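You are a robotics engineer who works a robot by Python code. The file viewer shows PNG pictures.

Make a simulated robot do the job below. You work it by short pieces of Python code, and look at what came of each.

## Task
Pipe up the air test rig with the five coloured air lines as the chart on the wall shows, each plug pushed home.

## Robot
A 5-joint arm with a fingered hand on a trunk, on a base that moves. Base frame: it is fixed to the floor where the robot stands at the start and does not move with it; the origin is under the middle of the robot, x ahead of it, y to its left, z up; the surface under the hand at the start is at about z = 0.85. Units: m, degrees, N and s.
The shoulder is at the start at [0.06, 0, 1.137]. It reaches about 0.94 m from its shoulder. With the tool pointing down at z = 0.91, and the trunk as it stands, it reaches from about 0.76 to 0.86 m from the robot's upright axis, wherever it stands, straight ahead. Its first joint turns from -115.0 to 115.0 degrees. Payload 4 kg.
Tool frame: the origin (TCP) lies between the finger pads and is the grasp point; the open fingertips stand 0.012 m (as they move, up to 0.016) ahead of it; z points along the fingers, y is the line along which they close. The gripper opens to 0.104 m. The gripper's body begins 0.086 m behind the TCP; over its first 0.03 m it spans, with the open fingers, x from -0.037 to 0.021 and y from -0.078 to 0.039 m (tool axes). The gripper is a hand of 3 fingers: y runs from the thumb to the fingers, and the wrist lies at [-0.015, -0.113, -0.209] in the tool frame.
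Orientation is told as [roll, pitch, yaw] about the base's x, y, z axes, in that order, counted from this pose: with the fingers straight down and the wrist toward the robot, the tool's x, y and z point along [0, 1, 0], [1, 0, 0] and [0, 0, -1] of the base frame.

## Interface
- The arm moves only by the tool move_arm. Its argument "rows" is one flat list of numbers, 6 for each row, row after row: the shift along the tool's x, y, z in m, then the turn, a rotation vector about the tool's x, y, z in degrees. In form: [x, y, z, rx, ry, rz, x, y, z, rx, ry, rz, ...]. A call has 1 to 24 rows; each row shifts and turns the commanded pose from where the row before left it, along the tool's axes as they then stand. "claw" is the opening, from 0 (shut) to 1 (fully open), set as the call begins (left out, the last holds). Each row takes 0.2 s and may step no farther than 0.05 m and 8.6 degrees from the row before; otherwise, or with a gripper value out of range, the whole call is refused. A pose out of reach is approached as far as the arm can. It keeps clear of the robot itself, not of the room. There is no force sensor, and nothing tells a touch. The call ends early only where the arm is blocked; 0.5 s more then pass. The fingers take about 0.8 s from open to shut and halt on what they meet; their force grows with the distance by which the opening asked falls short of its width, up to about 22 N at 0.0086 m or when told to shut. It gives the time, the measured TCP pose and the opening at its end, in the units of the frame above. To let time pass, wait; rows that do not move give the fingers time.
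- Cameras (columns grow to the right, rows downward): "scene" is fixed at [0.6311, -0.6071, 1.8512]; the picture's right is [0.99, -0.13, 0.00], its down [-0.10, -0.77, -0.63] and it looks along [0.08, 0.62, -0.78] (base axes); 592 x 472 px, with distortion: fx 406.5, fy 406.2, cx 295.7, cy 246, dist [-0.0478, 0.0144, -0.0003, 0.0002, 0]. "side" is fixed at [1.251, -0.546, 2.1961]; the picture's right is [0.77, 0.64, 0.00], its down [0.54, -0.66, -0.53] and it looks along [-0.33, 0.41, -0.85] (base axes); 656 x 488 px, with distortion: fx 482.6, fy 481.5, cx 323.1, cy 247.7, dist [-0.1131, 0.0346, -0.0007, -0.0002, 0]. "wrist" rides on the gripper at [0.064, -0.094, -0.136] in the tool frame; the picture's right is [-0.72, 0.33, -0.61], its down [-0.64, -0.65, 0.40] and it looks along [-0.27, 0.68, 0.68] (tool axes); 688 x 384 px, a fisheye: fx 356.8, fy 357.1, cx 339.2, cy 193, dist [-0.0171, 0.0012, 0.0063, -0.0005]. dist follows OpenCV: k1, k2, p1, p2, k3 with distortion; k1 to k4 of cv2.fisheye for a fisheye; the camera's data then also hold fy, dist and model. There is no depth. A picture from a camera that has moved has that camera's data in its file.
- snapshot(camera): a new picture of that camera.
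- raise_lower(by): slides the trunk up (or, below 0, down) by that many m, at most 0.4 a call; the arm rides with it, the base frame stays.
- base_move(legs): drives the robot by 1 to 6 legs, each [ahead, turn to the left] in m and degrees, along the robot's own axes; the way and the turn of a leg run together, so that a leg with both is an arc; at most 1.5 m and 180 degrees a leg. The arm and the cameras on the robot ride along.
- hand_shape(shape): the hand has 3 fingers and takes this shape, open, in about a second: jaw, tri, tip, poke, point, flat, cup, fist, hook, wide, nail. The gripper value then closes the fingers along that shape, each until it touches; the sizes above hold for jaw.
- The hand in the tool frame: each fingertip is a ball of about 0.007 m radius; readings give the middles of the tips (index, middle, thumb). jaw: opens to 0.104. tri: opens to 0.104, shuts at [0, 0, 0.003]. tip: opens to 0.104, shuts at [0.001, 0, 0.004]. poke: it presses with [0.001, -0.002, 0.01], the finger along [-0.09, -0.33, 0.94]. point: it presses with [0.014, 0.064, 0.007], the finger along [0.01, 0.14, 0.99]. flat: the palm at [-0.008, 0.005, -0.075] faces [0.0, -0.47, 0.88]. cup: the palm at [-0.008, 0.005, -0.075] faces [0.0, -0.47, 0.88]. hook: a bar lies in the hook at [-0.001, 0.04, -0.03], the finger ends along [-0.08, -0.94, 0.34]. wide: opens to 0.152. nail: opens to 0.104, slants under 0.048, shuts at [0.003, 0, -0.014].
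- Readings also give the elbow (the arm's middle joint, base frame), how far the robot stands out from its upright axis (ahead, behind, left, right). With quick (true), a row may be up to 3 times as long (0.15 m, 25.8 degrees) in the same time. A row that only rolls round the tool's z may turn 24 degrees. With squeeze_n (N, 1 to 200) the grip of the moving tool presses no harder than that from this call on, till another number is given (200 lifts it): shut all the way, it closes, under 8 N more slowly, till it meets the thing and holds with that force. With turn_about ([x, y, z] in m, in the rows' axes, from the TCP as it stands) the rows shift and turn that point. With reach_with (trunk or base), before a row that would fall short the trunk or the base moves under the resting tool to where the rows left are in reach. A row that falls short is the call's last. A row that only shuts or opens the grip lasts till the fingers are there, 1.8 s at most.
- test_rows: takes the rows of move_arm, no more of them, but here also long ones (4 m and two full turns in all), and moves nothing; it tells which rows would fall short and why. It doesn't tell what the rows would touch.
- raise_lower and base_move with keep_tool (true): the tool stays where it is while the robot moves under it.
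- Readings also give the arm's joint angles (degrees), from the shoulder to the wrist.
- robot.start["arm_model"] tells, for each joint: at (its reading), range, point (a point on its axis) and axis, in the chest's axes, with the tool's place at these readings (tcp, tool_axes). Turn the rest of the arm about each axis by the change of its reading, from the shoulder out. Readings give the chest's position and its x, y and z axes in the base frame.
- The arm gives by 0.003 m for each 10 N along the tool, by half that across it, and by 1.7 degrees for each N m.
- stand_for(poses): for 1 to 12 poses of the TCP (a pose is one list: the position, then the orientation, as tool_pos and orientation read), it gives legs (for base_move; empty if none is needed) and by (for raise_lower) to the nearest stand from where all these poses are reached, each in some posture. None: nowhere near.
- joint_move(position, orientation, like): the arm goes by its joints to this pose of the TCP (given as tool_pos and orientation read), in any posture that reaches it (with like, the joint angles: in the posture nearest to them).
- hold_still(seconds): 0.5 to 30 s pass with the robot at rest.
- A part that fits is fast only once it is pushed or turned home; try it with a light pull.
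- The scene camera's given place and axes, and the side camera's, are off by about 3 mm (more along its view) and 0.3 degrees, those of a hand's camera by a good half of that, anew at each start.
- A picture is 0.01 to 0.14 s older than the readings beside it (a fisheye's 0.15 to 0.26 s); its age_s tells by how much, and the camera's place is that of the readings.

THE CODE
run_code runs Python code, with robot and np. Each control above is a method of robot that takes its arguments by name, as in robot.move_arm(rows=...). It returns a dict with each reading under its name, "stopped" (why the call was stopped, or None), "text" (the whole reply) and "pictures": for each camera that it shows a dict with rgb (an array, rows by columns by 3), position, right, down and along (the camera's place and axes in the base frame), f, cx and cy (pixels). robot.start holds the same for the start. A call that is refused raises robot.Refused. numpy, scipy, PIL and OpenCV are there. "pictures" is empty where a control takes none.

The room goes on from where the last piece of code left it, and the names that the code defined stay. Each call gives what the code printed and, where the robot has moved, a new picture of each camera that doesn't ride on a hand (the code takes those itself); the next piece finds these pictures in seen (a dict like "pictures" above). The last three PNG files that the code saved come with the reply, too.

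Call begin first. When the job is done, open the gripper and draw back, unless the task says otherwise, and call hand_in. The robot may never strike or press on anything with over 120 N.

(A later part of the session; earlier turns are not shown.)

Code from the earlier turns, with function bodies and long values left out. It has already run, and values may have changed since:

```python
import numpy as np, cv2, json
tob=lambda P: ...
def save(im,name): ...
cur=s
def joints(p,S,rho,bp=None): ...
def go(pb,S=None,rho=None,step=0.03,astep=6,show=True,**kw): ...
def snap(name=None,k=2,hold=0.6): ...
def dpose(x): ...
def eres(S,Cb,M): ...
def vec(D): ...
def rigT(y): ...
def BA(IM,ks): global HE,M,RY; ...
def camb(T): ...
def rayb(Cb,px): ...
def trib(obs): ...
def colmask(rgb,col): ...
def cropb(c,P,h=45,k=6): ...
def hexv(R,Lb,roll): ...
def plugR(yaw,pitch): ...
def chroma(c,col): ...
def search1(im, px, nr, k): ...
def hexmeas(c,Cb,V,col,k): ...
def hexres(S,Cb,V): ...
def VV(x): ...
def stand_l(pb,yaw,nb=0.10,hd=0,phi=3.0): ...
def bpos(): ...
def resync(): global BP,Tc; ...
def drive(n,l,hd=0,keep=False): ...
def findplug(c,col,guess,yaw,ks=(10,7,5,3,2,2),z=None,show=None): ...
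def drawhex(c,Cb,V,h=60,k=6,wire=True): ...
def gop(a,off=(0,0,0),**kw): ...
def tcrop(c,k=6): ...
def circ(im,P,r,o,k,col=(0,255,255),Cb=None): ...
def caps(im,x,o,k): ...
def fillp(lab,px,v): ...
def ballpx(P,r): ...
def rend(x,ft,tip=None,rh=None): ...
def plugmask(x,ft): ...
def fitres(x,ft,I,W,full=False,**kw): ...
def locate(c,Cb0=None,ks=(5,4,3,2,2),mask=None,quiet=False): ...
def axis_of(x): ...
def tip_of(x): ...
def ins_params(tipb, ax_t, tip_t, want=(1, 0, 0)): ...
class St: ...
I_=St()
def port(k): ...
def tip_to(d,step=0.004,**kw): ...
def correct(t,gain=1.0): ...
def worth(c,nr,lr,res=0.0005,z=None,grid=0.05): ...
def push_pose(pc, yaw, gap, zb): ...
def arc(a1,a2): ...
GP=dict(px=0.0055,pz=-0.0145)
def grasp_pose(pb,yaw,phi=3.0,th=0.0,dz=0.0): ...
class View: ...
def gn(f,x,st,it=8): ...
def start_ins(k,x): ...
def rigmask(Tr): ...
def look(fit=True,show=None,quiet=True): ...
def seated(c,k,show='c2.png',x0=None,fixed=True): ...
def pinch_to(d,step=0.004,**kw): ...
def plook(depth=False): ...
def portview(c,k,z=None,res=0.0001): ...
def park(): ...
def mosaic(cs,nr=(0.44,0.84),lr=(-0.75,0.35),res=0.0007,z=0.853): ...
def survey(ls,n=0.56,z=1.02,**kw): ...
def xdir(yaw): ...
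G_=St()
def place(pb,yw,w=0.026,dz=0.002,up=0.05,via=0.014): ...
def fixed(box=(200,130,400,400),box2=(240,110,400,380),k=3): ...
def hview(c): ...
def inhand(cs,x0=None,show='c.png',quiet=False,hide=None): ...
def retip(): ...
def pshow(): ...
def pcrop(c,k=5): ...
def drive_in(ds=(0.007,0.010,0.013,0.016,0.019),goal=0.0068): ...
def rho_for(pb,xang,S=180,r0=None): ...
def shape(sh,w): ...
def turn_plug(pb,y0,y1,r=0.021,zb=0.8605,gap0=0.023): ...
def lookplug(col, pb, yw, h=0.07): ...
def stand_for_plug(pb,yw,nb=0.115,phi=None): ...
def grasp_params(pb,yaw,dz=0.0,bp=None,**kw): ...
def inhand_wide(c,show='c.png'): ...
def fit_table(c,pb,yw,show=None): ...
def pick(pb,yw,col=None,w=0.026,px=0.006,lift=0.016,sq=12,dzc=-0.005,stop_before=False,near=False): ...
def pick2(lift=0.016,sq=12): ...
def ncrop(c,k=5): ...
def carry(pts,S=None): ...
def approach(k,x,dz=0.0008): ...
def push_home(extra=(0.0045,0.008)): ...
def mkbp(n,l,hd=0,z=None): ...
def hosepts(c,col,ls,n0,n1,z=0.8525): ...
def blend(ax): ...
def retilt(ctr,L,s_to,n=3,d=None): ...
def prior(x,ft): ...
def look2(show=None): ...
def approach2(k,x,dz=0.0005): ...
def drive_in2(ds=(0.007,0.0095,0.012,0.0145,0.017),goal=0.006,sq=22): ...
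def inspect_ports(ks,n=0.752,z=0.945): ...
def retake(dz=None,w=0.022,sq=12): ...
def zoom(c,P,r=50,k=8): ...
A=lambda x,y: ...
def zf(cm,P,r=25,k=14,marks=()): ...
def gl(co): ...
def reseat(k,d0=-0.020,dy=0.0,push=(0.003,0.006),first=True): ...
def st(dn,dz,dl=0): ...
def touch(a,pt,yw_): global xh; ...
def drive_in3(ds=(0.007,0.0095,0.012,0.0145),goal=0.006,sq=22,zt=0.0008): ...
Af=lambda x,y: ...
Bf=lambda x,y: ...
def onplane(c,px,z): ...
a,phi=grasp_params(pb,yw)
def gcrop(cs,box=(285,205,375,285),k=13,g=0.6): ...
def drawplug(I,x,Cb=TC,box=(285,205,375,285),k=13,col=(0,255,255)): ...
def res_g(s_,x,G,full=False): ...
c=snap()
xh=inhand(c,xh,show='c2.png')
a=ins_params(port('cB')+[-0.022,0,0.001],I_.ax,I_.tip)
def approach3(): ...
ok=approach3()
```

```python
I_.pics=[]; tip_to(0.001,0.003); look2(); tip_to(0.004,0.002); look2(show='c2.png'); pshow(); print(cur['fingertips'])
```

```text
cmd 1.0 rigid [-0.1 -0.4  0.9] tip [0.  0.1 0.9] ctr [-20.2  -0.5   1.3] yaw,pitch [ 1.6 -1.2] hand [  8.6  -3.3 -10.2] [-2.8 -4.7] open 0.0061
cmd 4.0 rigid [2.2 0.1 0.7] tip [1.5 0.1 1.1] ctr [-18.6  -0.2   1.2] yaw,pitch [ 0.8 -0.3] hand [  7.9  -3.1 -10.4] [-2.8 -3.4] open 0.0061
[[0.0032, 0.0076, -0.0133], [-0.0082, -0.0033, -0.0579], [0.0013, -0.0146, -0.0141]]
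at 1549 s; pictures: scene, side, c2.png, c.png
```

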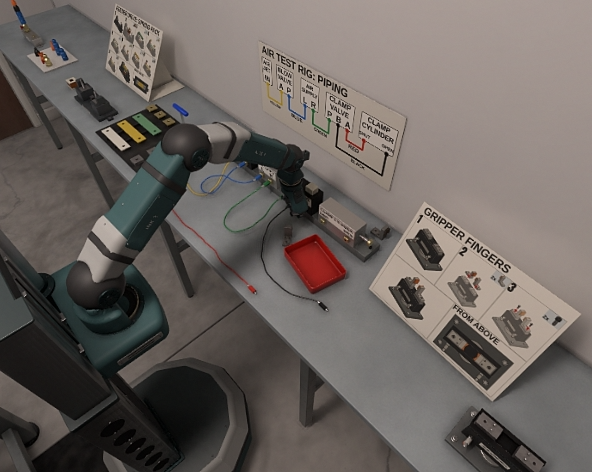

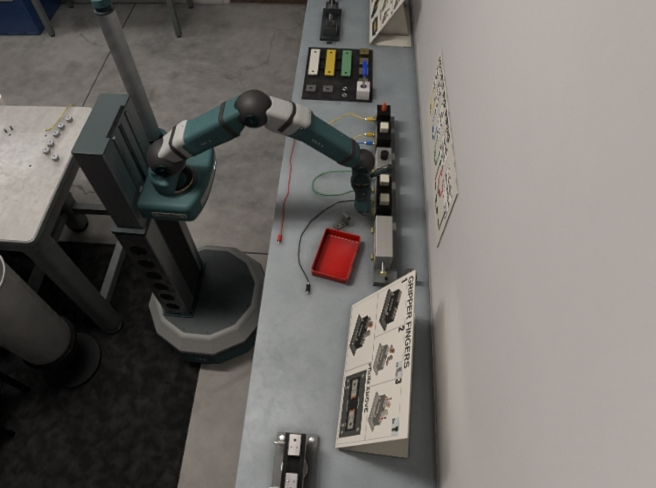

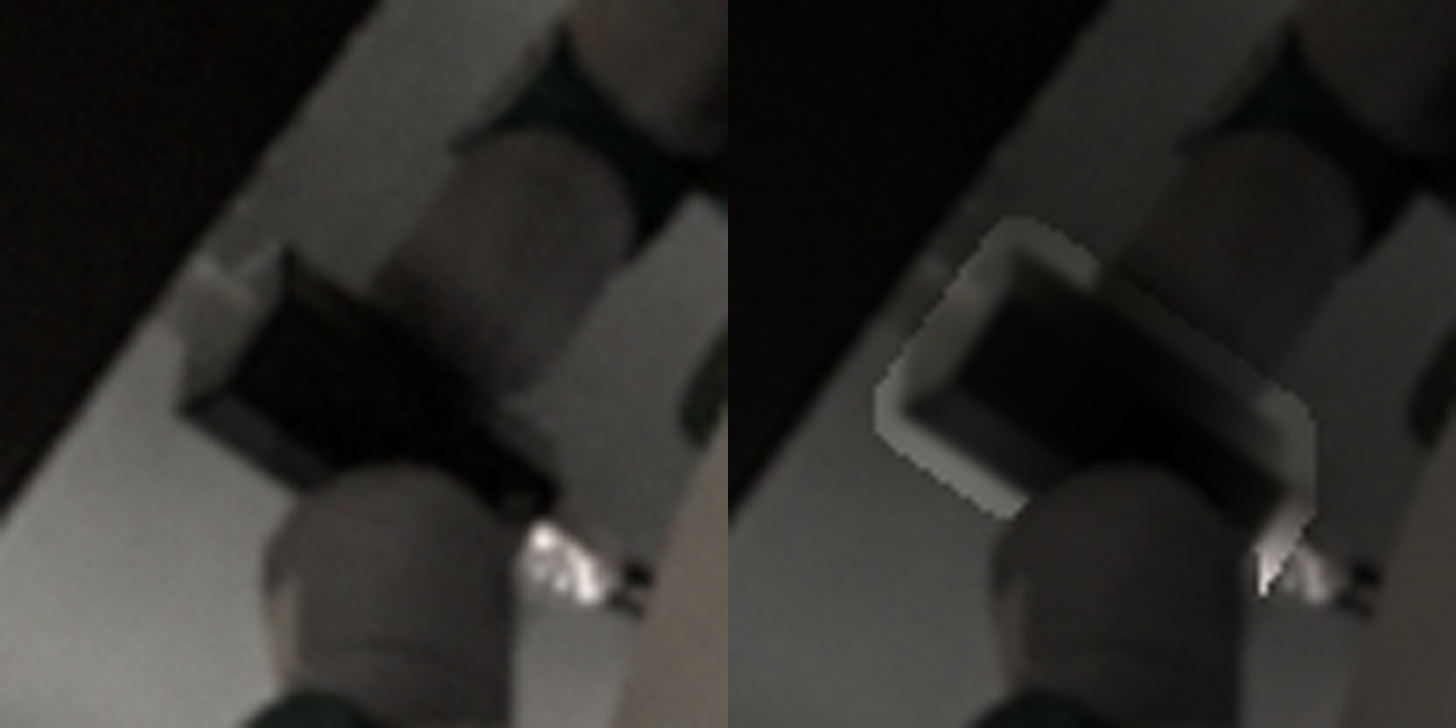

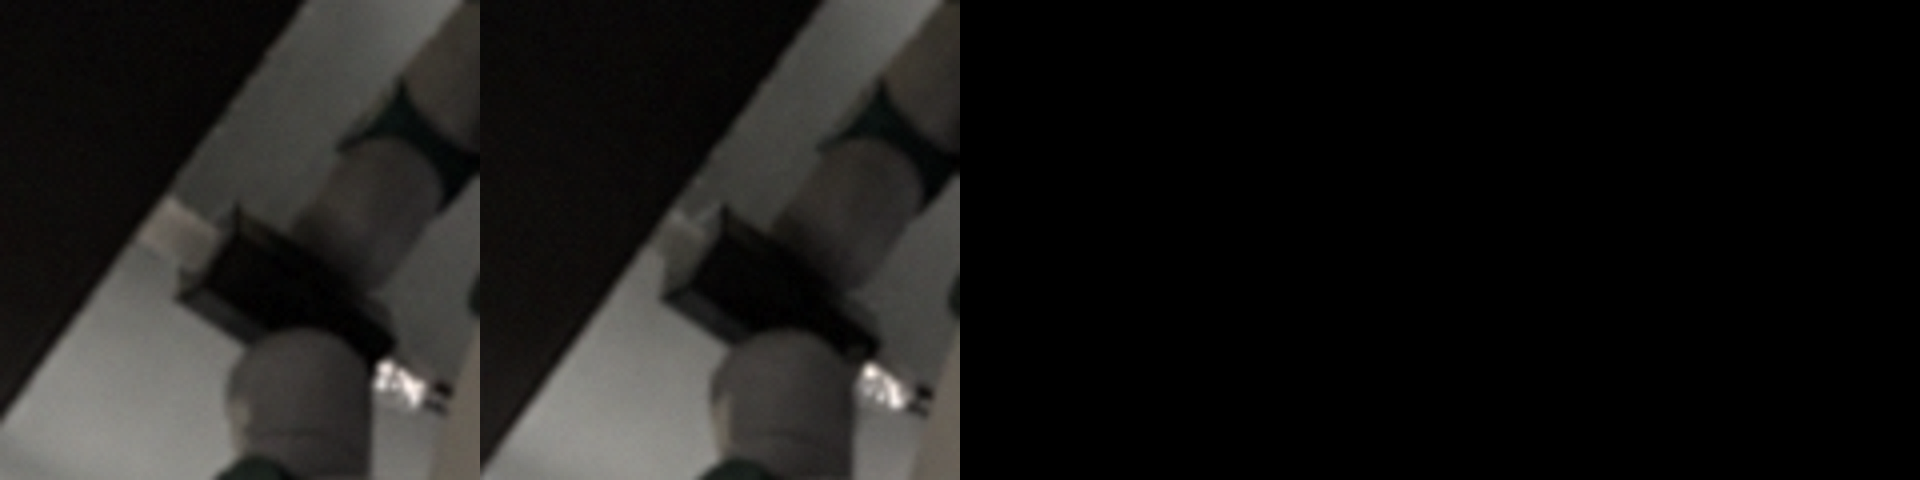

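```python
I_.pics=[]; drive_in3((0.007,0.0095,0.012),sq=18); pshow(); print(cur['fingertips'])
```

```text
cmd 7.0 rigid [ 4.1 -0.3 -0.2] tip [ 2.1  0.3 -2. ] ctr [-18.   -1.3  -0.6] yaw,pitch [ 4.4 -3.9] hand [  6.7  -2.1 -10.2] [-3.6 -8.5] open 0.0048
cmd 9.5 rigid [5.9 0.3 0.4] tip [ 3.5  0.4 -1.9] ctr [-16.6  -0.8  -0. ] yaw,pitch [ 3.4 -5.5] hand [  6.3  -1.9 -10.3] [-1.9 -9.2] open 0.0045
cmd 12.0 rigid [8.7 0.4 1. ] tip [ 6.8  0.5 -0.3] ctr [-13.3  -0.6   1.3] yaw,pitch [ 3.1 -4.5] hand [  6.8  -2.4 -10.8] [-2.1 -8.3] open 0.0044
[[0.0038, 0.0082, -0.0137], [-0.0077, -0.0025, -0.0589], [0.0009, -0.0132, -0.0143]]
at 1553 s; pictures: scene, side, c.png
```

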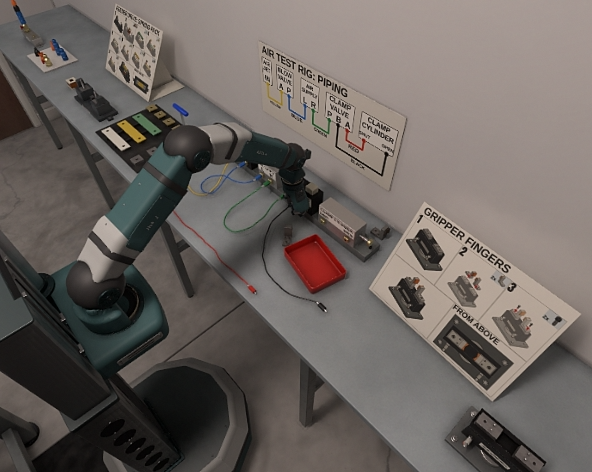

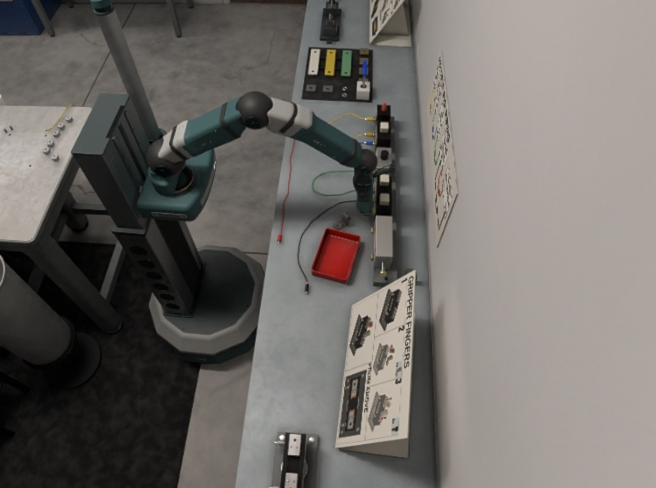

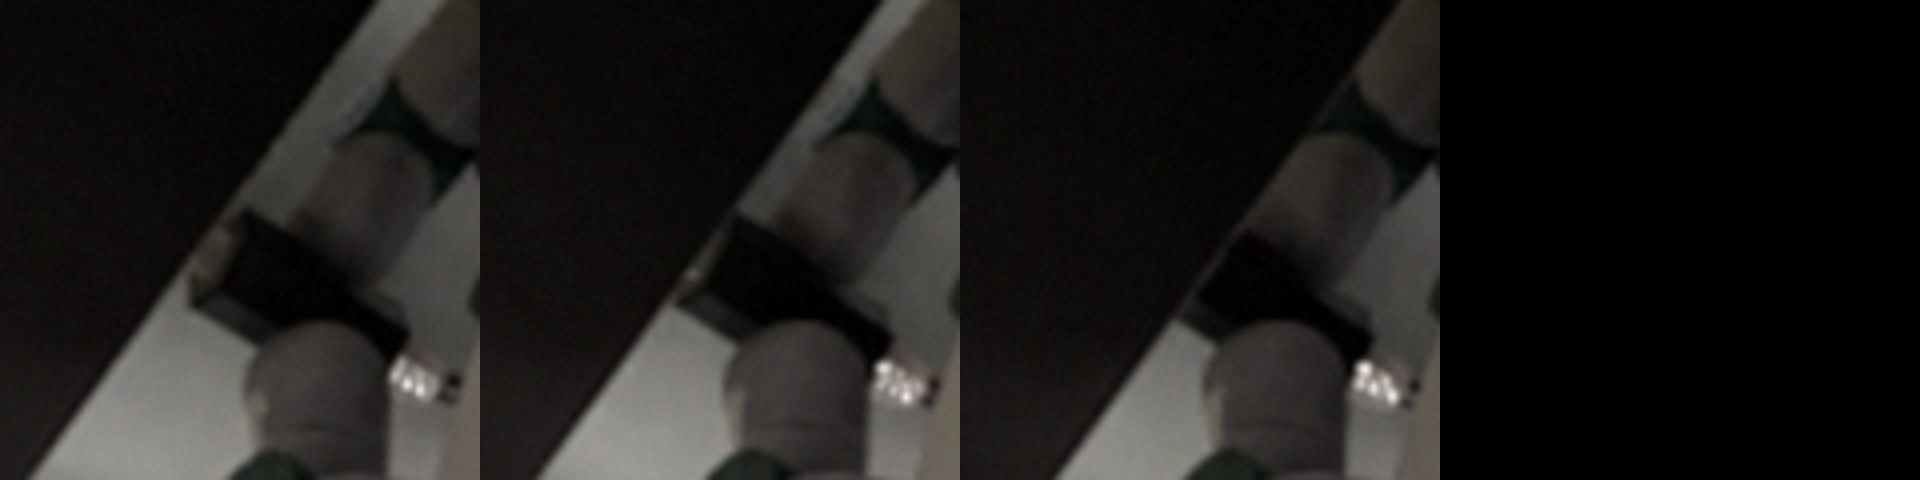

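```python
push_home()
```

```text
open 0.0224 [[0.0017, 0.0174, -0.0146], [-0.0091, -0.0038, -0.0471], [0.0029, -0.0201, -0.015]]
cmd -36.8 pinch-port [-37.7   0.8   2. ] open 0.0223 ft [  1.7  17.4 -14.6   2.9 -20.1 -15. ]
cB depth [ 6.5 -0.1 -0. ] [-0.3 -0.9  7.2] [np.float64(6.4), np.float64(6.5), np.float64(6.4), np.float64(6.4)]
cmd -31.8 pinch-port [-31.1   1.1   0.9] open 0.0223 ft [  1.7  17.4 -14.6   2.9 -20.1 -15. ]
open 0.0017 [[0.0037, 0.0066, -0.0141], [-0.0088, -0.003, -0.0582], [0.0019, -0.0111, -0.0148]]
cmd -27.3 pinch-port [-28.7   0.6   0.4] open 0.0004 ft [  4.6   5.4 -13.3   1.1 -10.4 -15.6]
cB depth [ 7.9 -0.   0.1] [-0.7 -0.3  4.7] [np.float64(2.9), np.float64(1.9), np.float64(7.9), np.float64(7.6)]
cmd -23.8 pinch-port [-28.    0.    0.2] open 0.0003 ft [  4.6   5.4 -13.3   1.1 -10.4 -15.6]
cB depth [ 7.8  0.1 -0. ] [ 0.2 -1.   5.6] [np.float64(2.8), np.float64(2.2), np.float64(7.9), np.float64(7.8)]
open 0.0238 [[0.0015, 0.0188, -0.0145], [-0.0091, -0.004, -0.0479], [0.0038, -0.0204, -0.0155]]
cB depth [ 8.  -0.1  0. ] [ 0.2 -0.3  4.6] [np.float64(7.9), np.float64(8.0), np.float64(8.1), np.float64(8.0)]
cB depth [ 7.5  0.1 -0. ] [ 1.  -1.6  6.9] [np.float64(3.8), np.float64(7.7), np.float64(7.5), np.float64(7.6)]
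at 1591 s; pictures: scene, side, c2.png, c.png
```

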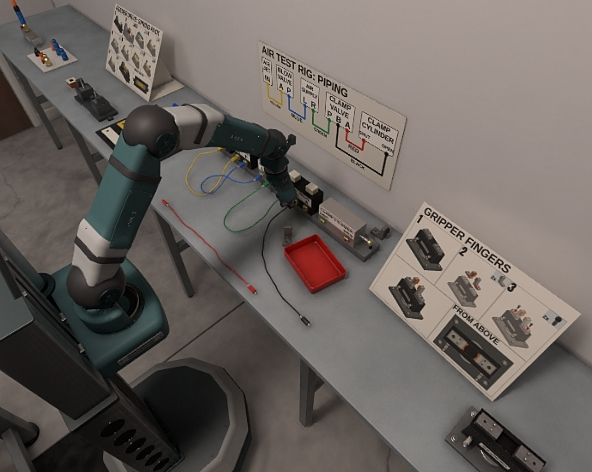

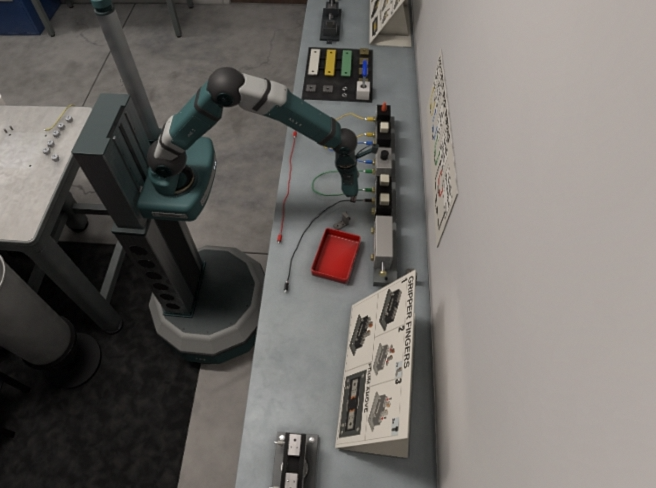

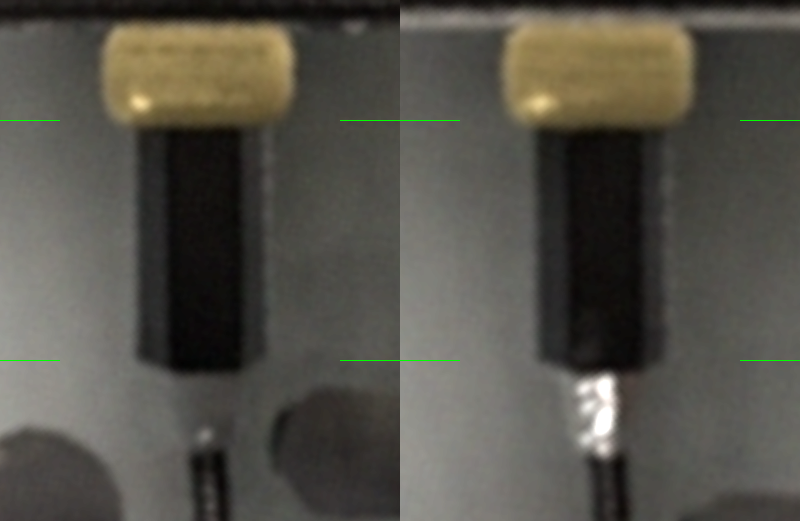

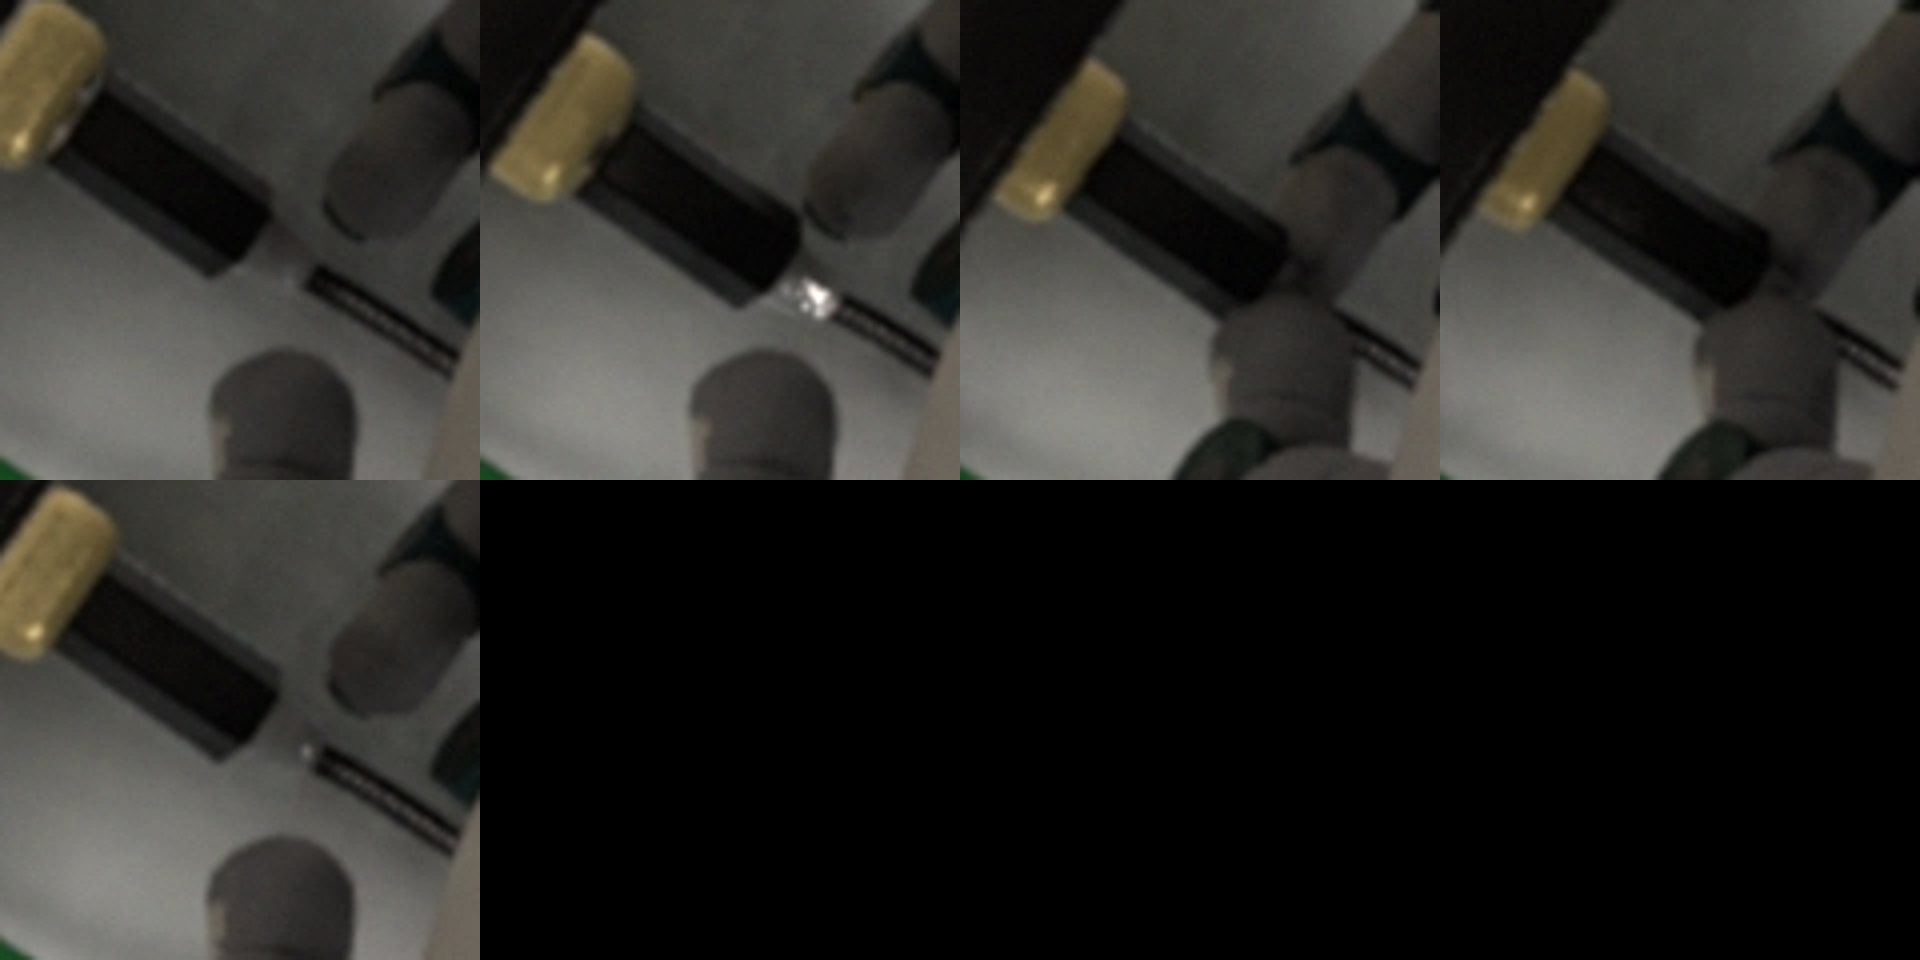

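```python
go([0.66,-0.25,1.03],180,rho_for([0.66,-0.25,1.03],0),show=False)
cs=survey([-0.33,-0.46],n=0.56,z=1.02,lr=(-0.7,0.0),res=0.0005); c=cs[-1]; save(cv2.resize(c['rgb'],None,fx=2,fy=2,interpolation=cv2.INTER_CUBIC),'w.png')
```

```text
at 1602 s; pictures: scene, side, m.png, w.png
```

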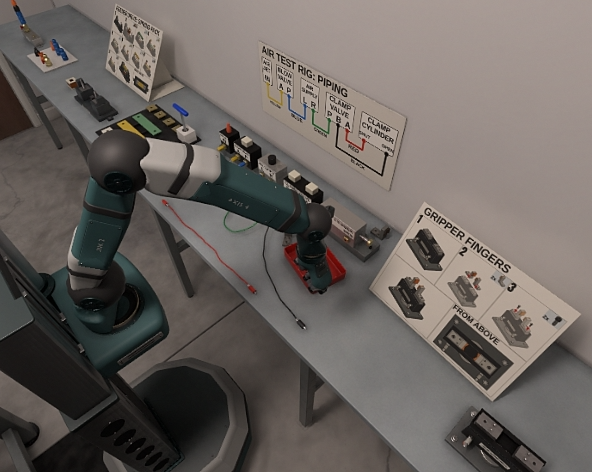

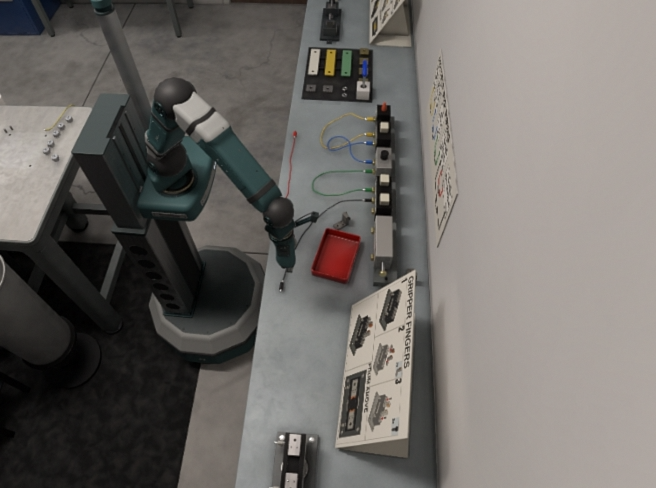

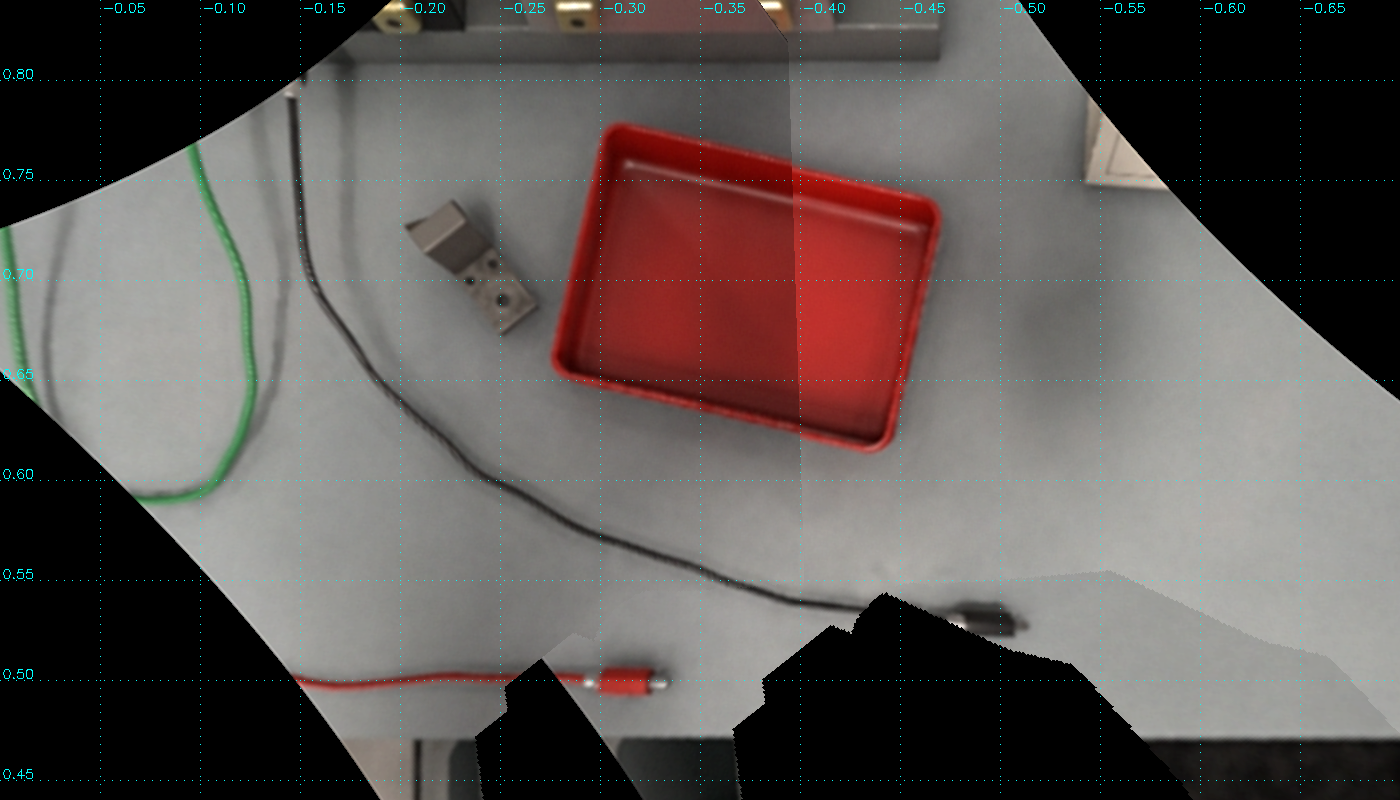

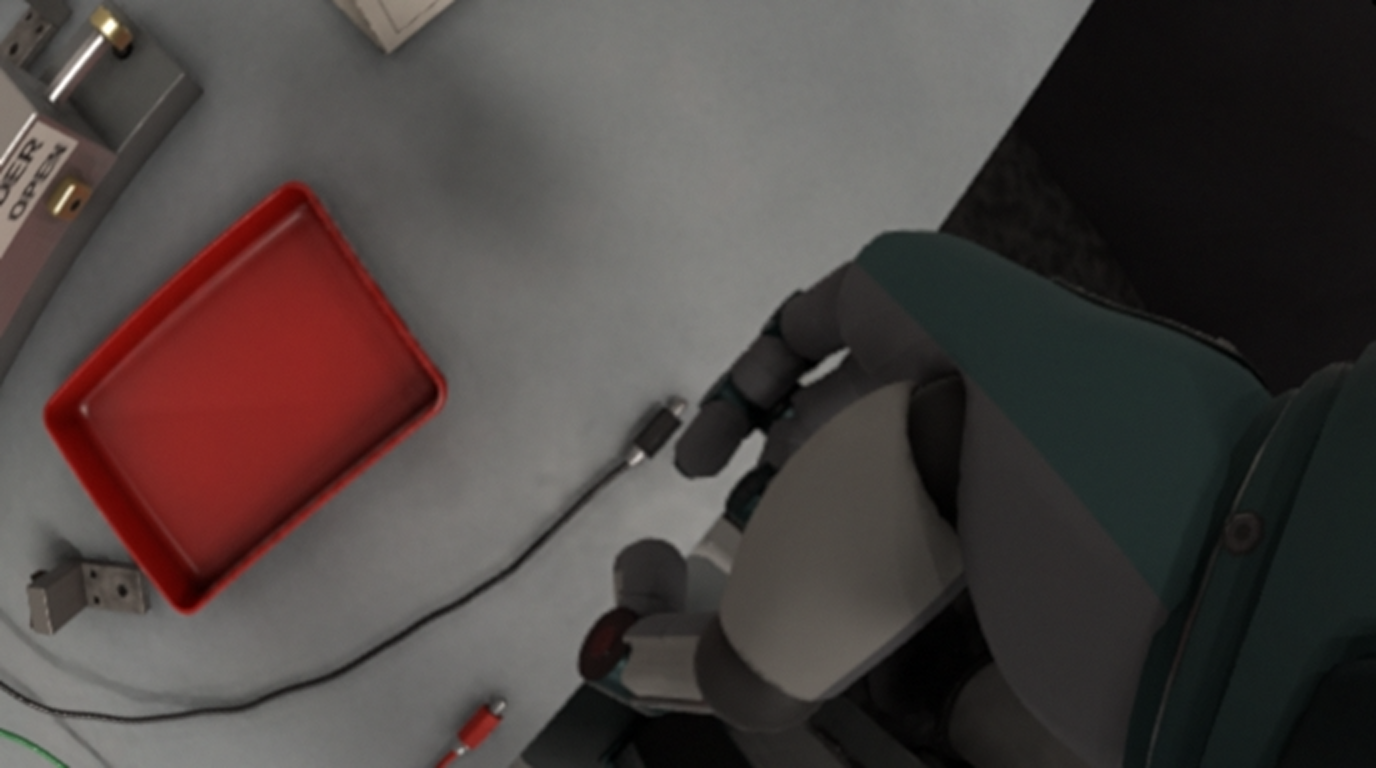

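```python
pb,yw=findplug(c,'black',(0.53,-0.493),-97)
c2=snap(hold=0); pb2,yw2=findplug(c2,'black',pb,yw)
GP['px']=0.0065
for nb in (0.10,0.115):
  for ph in (-4,-6,-8): print(nb,ph,stand_for_plug(pb2,yw2,nb,ph))
a,phi=grasp_params(pb2,yw2); print(phi,joints(*a),cur['time'])
```

```text
plug black [ 0.5272 -0.4916] -92.0 res 0.13 39
plug black [ 0.5272 -0.4913] -72.0 res 0.5 33
0.1 -4 -0.5554949149343666
0.1 -6 -0.5399729231453368
0.1 -8 -0.5249712611354932
0.115 -4 -0.5521047650774658
0.115 -6 -0.5372937448689817
0.115 -8 -0.5229804213055197
Traceback (most recent call last):
  File "code187", line 6, in <module>
    a,phi=grasp_params(pb2,yw2); print(phi,joints(*a),cur['time'])
          ~~~~~~~~~~~~^^^^^^^^^
  File "code71", line 4, in grasp_params
    a,phi=_gp(pb,yaw,dz,bp,**kw); y0=yaw
          ~~~^^^^^^^^^^^^^^^^^^^
  File "code20", line 17, in grasp_params
    phi=brentq(lat,-50,50); T=grasp_pose(pb,yaw,phi,dz=dz,**kw); return params(T),phi
ValueError: f(a) and f(b) must have different signs
at 1605 s; pictures: none, as the robot has not moved
```

```python
p=[0.49,-0.47,0.99]; go(p,180,rho_for(p,0),show=False); c=snap()
pb,yw=findplug(c,'black',pb,-95,show='c.png')
for nb in (0.10,0.115):
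  for ph in (-4,-6,-8): print(nb,ph,stand_for_plug(pb,yw,nb,ph))
lb=stand_for_plug(pb,yw,0.105,-7); park(); drive(0.105,lb)
a,phi=grasp_params(pb,yw); print(phi,joints(*a))
```

```text
plug black [ 0.5233 -0.4908] -92.3 res 0.24 56
0.1 -4 -0.42361216328079215
0.1 -6 -0.4082377668580873
0.1 -8 -0.3928882658027623
0.115 -4 -0.42562071508614446
0.115 -6 -0.4109462262926109
0.115 -8 -0.39629671209012557
t 1621.6 tcp(b) [ 0.5564 -0.3933  1.1197] ori [0.0, 22.2, 34.4] q [  0.9  -2.2 117.9  49.2   0.1] open 0.0235 base(b) [ 0.1036 -0.4013] 0.1 chz 1.1386  
-7.013193845853324 (array([ 11.6416,  47.1369, 103.0717,  67.3566, 168.4472]), np.float64(0.4899116784693034))
at 1622 s; pictures: scene, side, c.png
```

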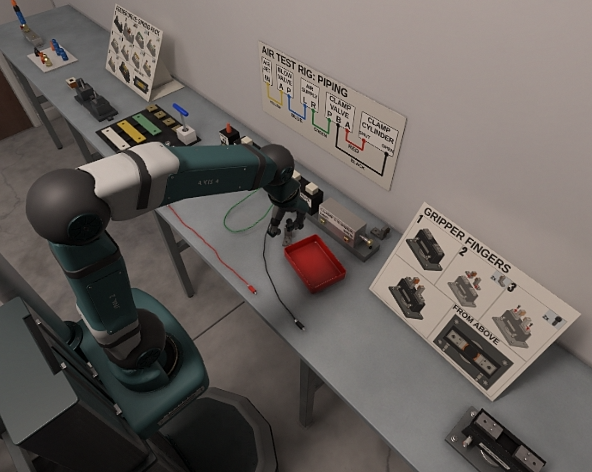

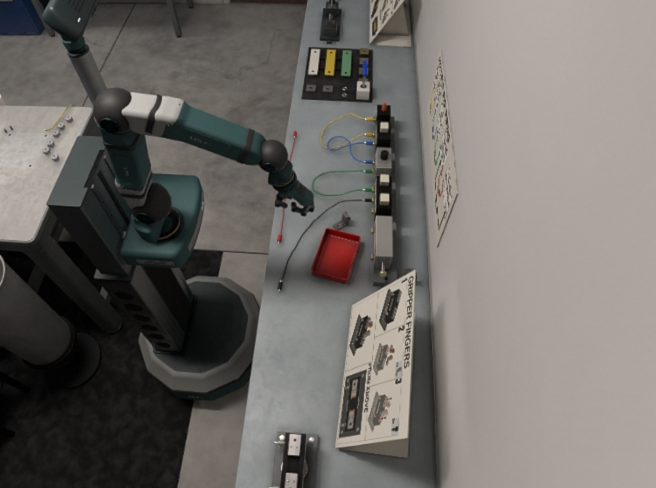

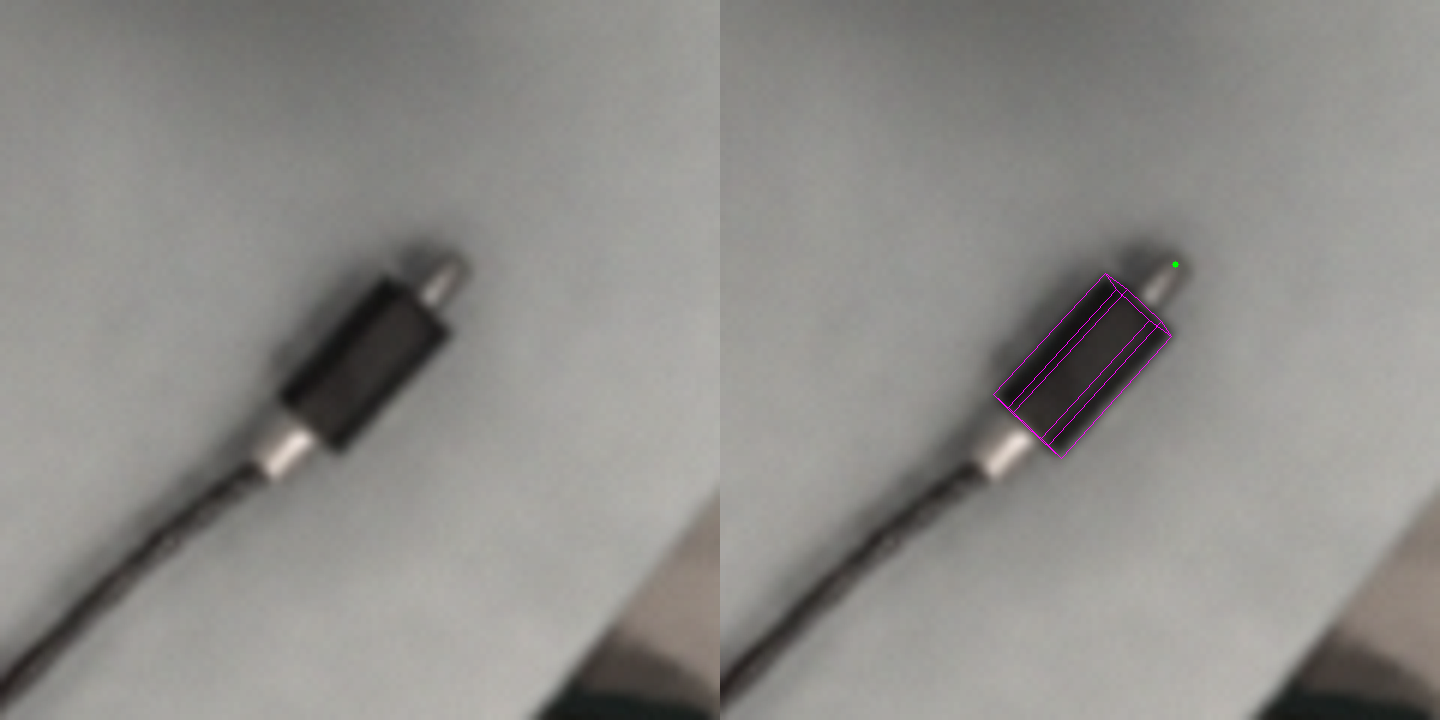

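```python
pick(pb+[-0.007,0.001],yw,'black',w=0.026,px=0.006,stop_before=True,dzc=-0.0045); save(ncrop(G_.pics[0]),'c.png'); print(G_.pb,G_.yw)
```

```text
phi -7.1 joints [ 12.  46. 105.  66. 168.]
plug black [ 0.5184 -0.4903] -91.7 res 0.15 45
phi -7.5
near fit [ 0.6 -0.7] 1.1 off [ 1.7 -1.8  0.2]
[ 0.5187 -0.4905] -91.90956136696401
at 1634 s; pictures: scene, side, c2.png, c.png
```

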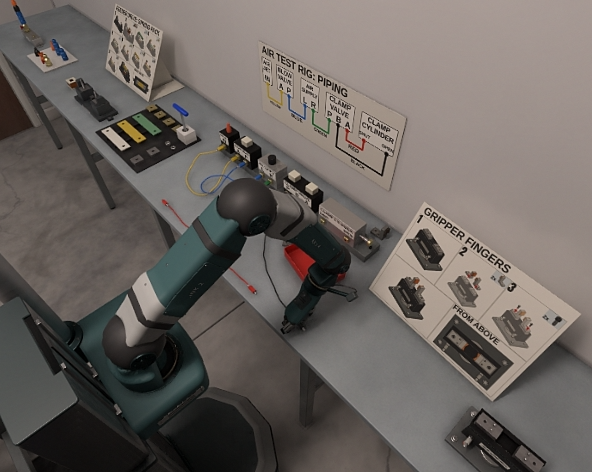

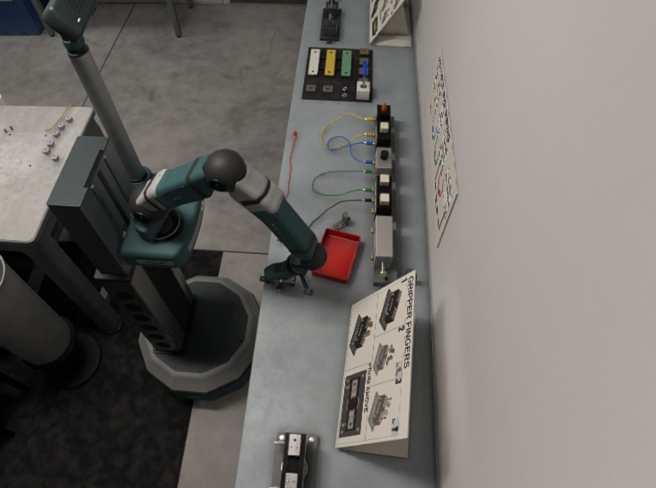

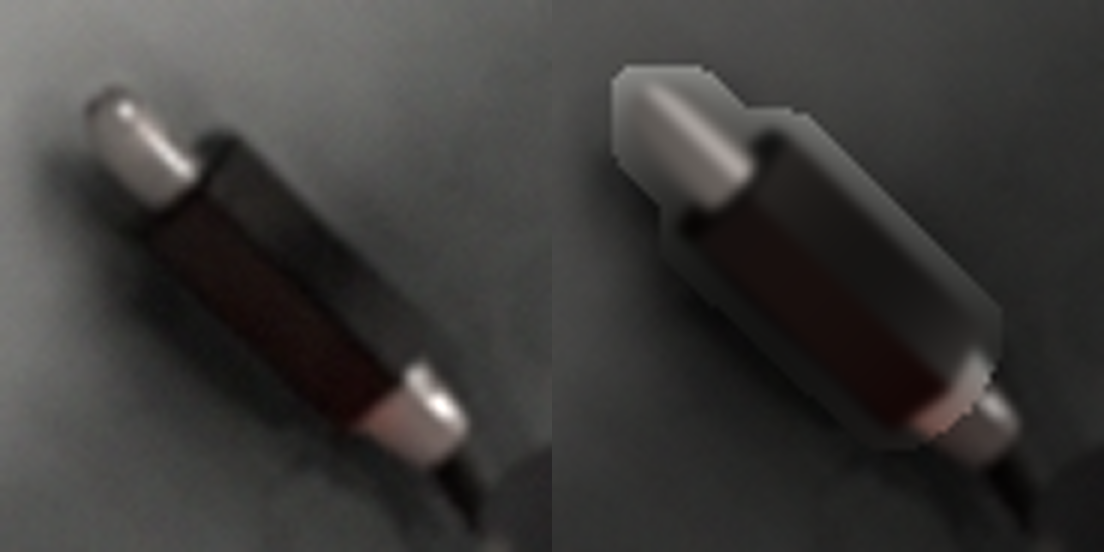

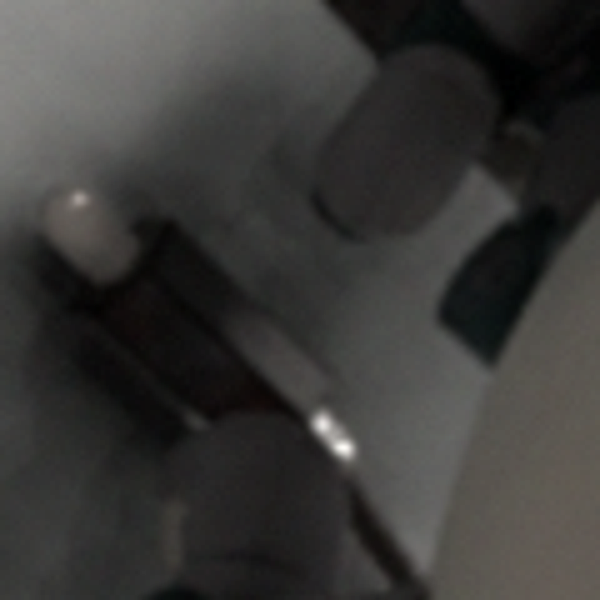

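```python
pick2(0.02,8); c=G_.pics[-1]; xh=inhand(c,np.array([0.0065,-0.002,-0.011,0,0.15,0.05]),show='c2.png')
```

```text
ball z [0.8584 0.8589]
plug in tool [  6.4   0.2 -12.5]
open 0.0107 [[0.0036, 0.0108, -0.015], [-0.0092, -0.0041, -0.0533], [0.0021, -0.0136, -0.015]]
open 0.0086 [[0.0031, 0.0107, -0.0119], [-0.0074, -0.0034, -0.0537], [0.0032, -0.014, -0.0147]]
in hand c [  7.3  -0.9 -12.8] ang [ 1.2  5.9 14.3] tip [ 27.4  -0.5 -14.8] cost [0.95] prior [ 0.8 -0.8  1.   0.4]
at 1640 s; pictures: scene, side, c.png, c2.png
```

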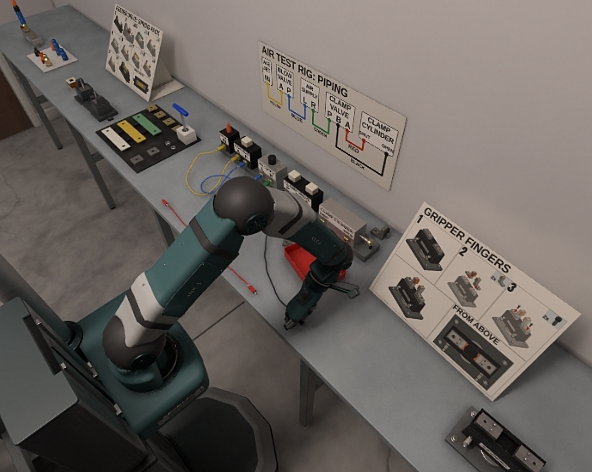

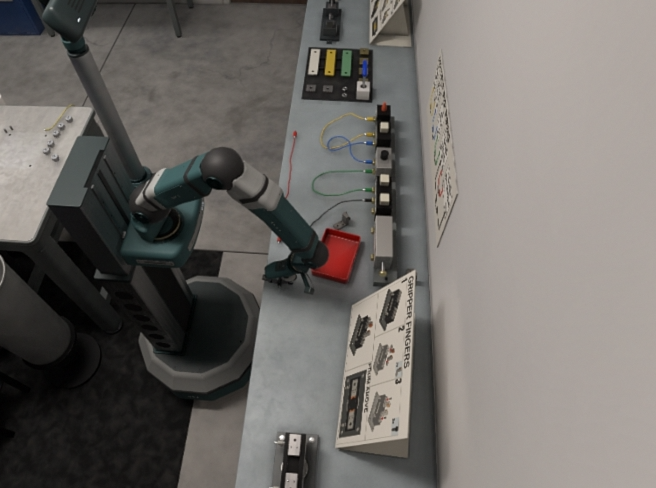

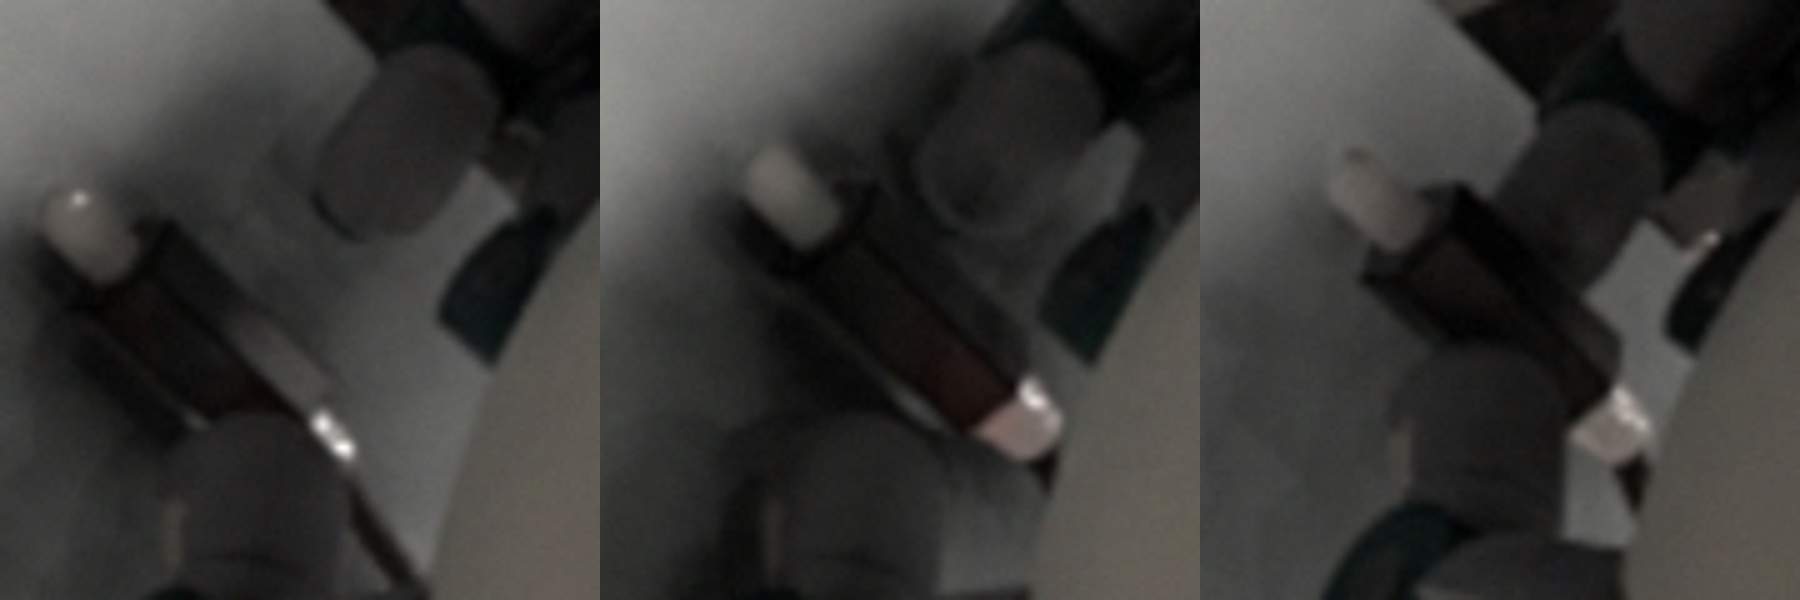

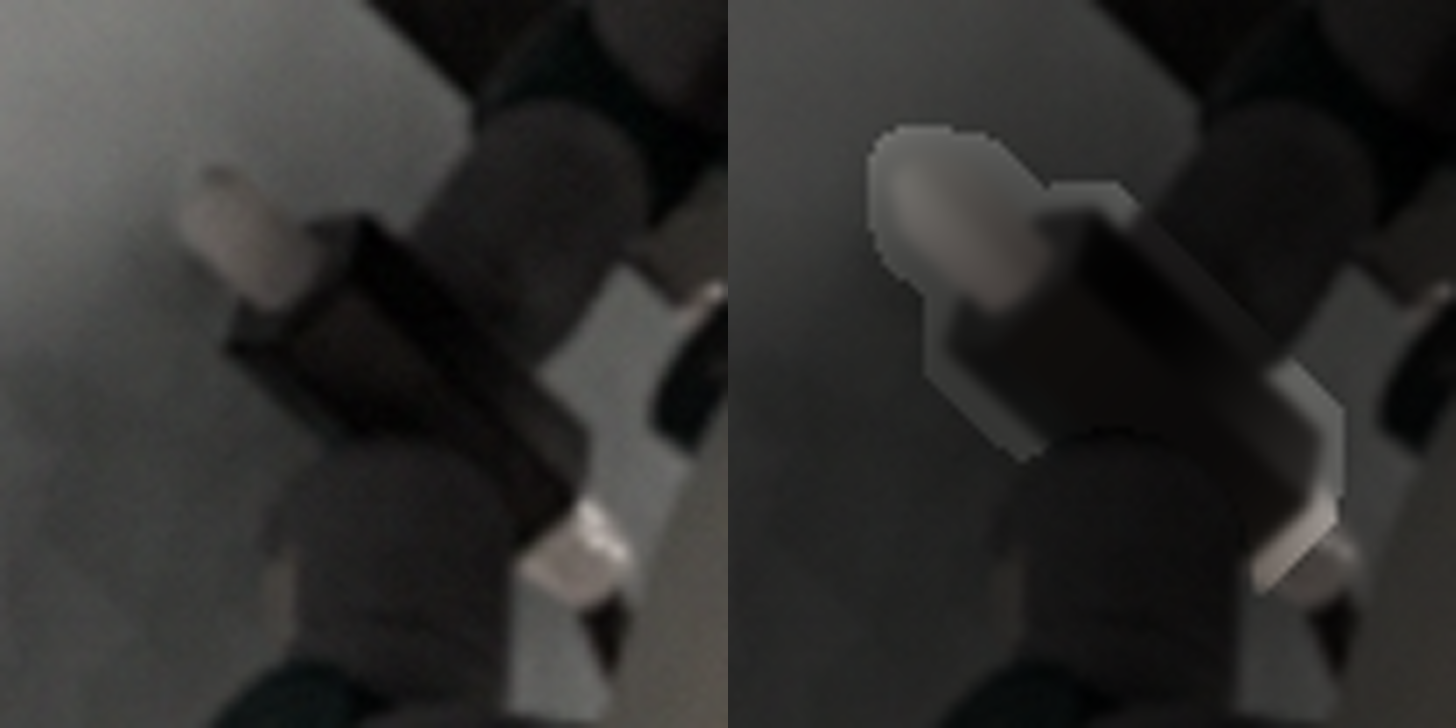

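```python
carry([([0.53,-0.475,0.905],-88,205),([0.555,-0.455,0.945],-70,190),([0.60,-0.44,0.965],-45,182)])
c=snap('w.png'); xh=inhand(c,xh,show='c2.png'); print(cur['opening'],cur['fingertips']); fixed(box=(200,150,420,400),box2=(240,130,400,380))
```

```text
in hand c [  7.4  -1.1 -12.9] ang [-0.4  7.5 11.1] tip [ 27.4  -1.2 -15.5] cost [1.34] prior [ 0.6 -0.8  0.3  0.5]
0.0091 [[0.0029, 0.0109, -0.0139], [-0.0074, -0.0034, -0.0537], [0.0032, -0.014, -0.0147]]
at 1647 s; pictures: scene, side, w.png, c2.png, f.png
```

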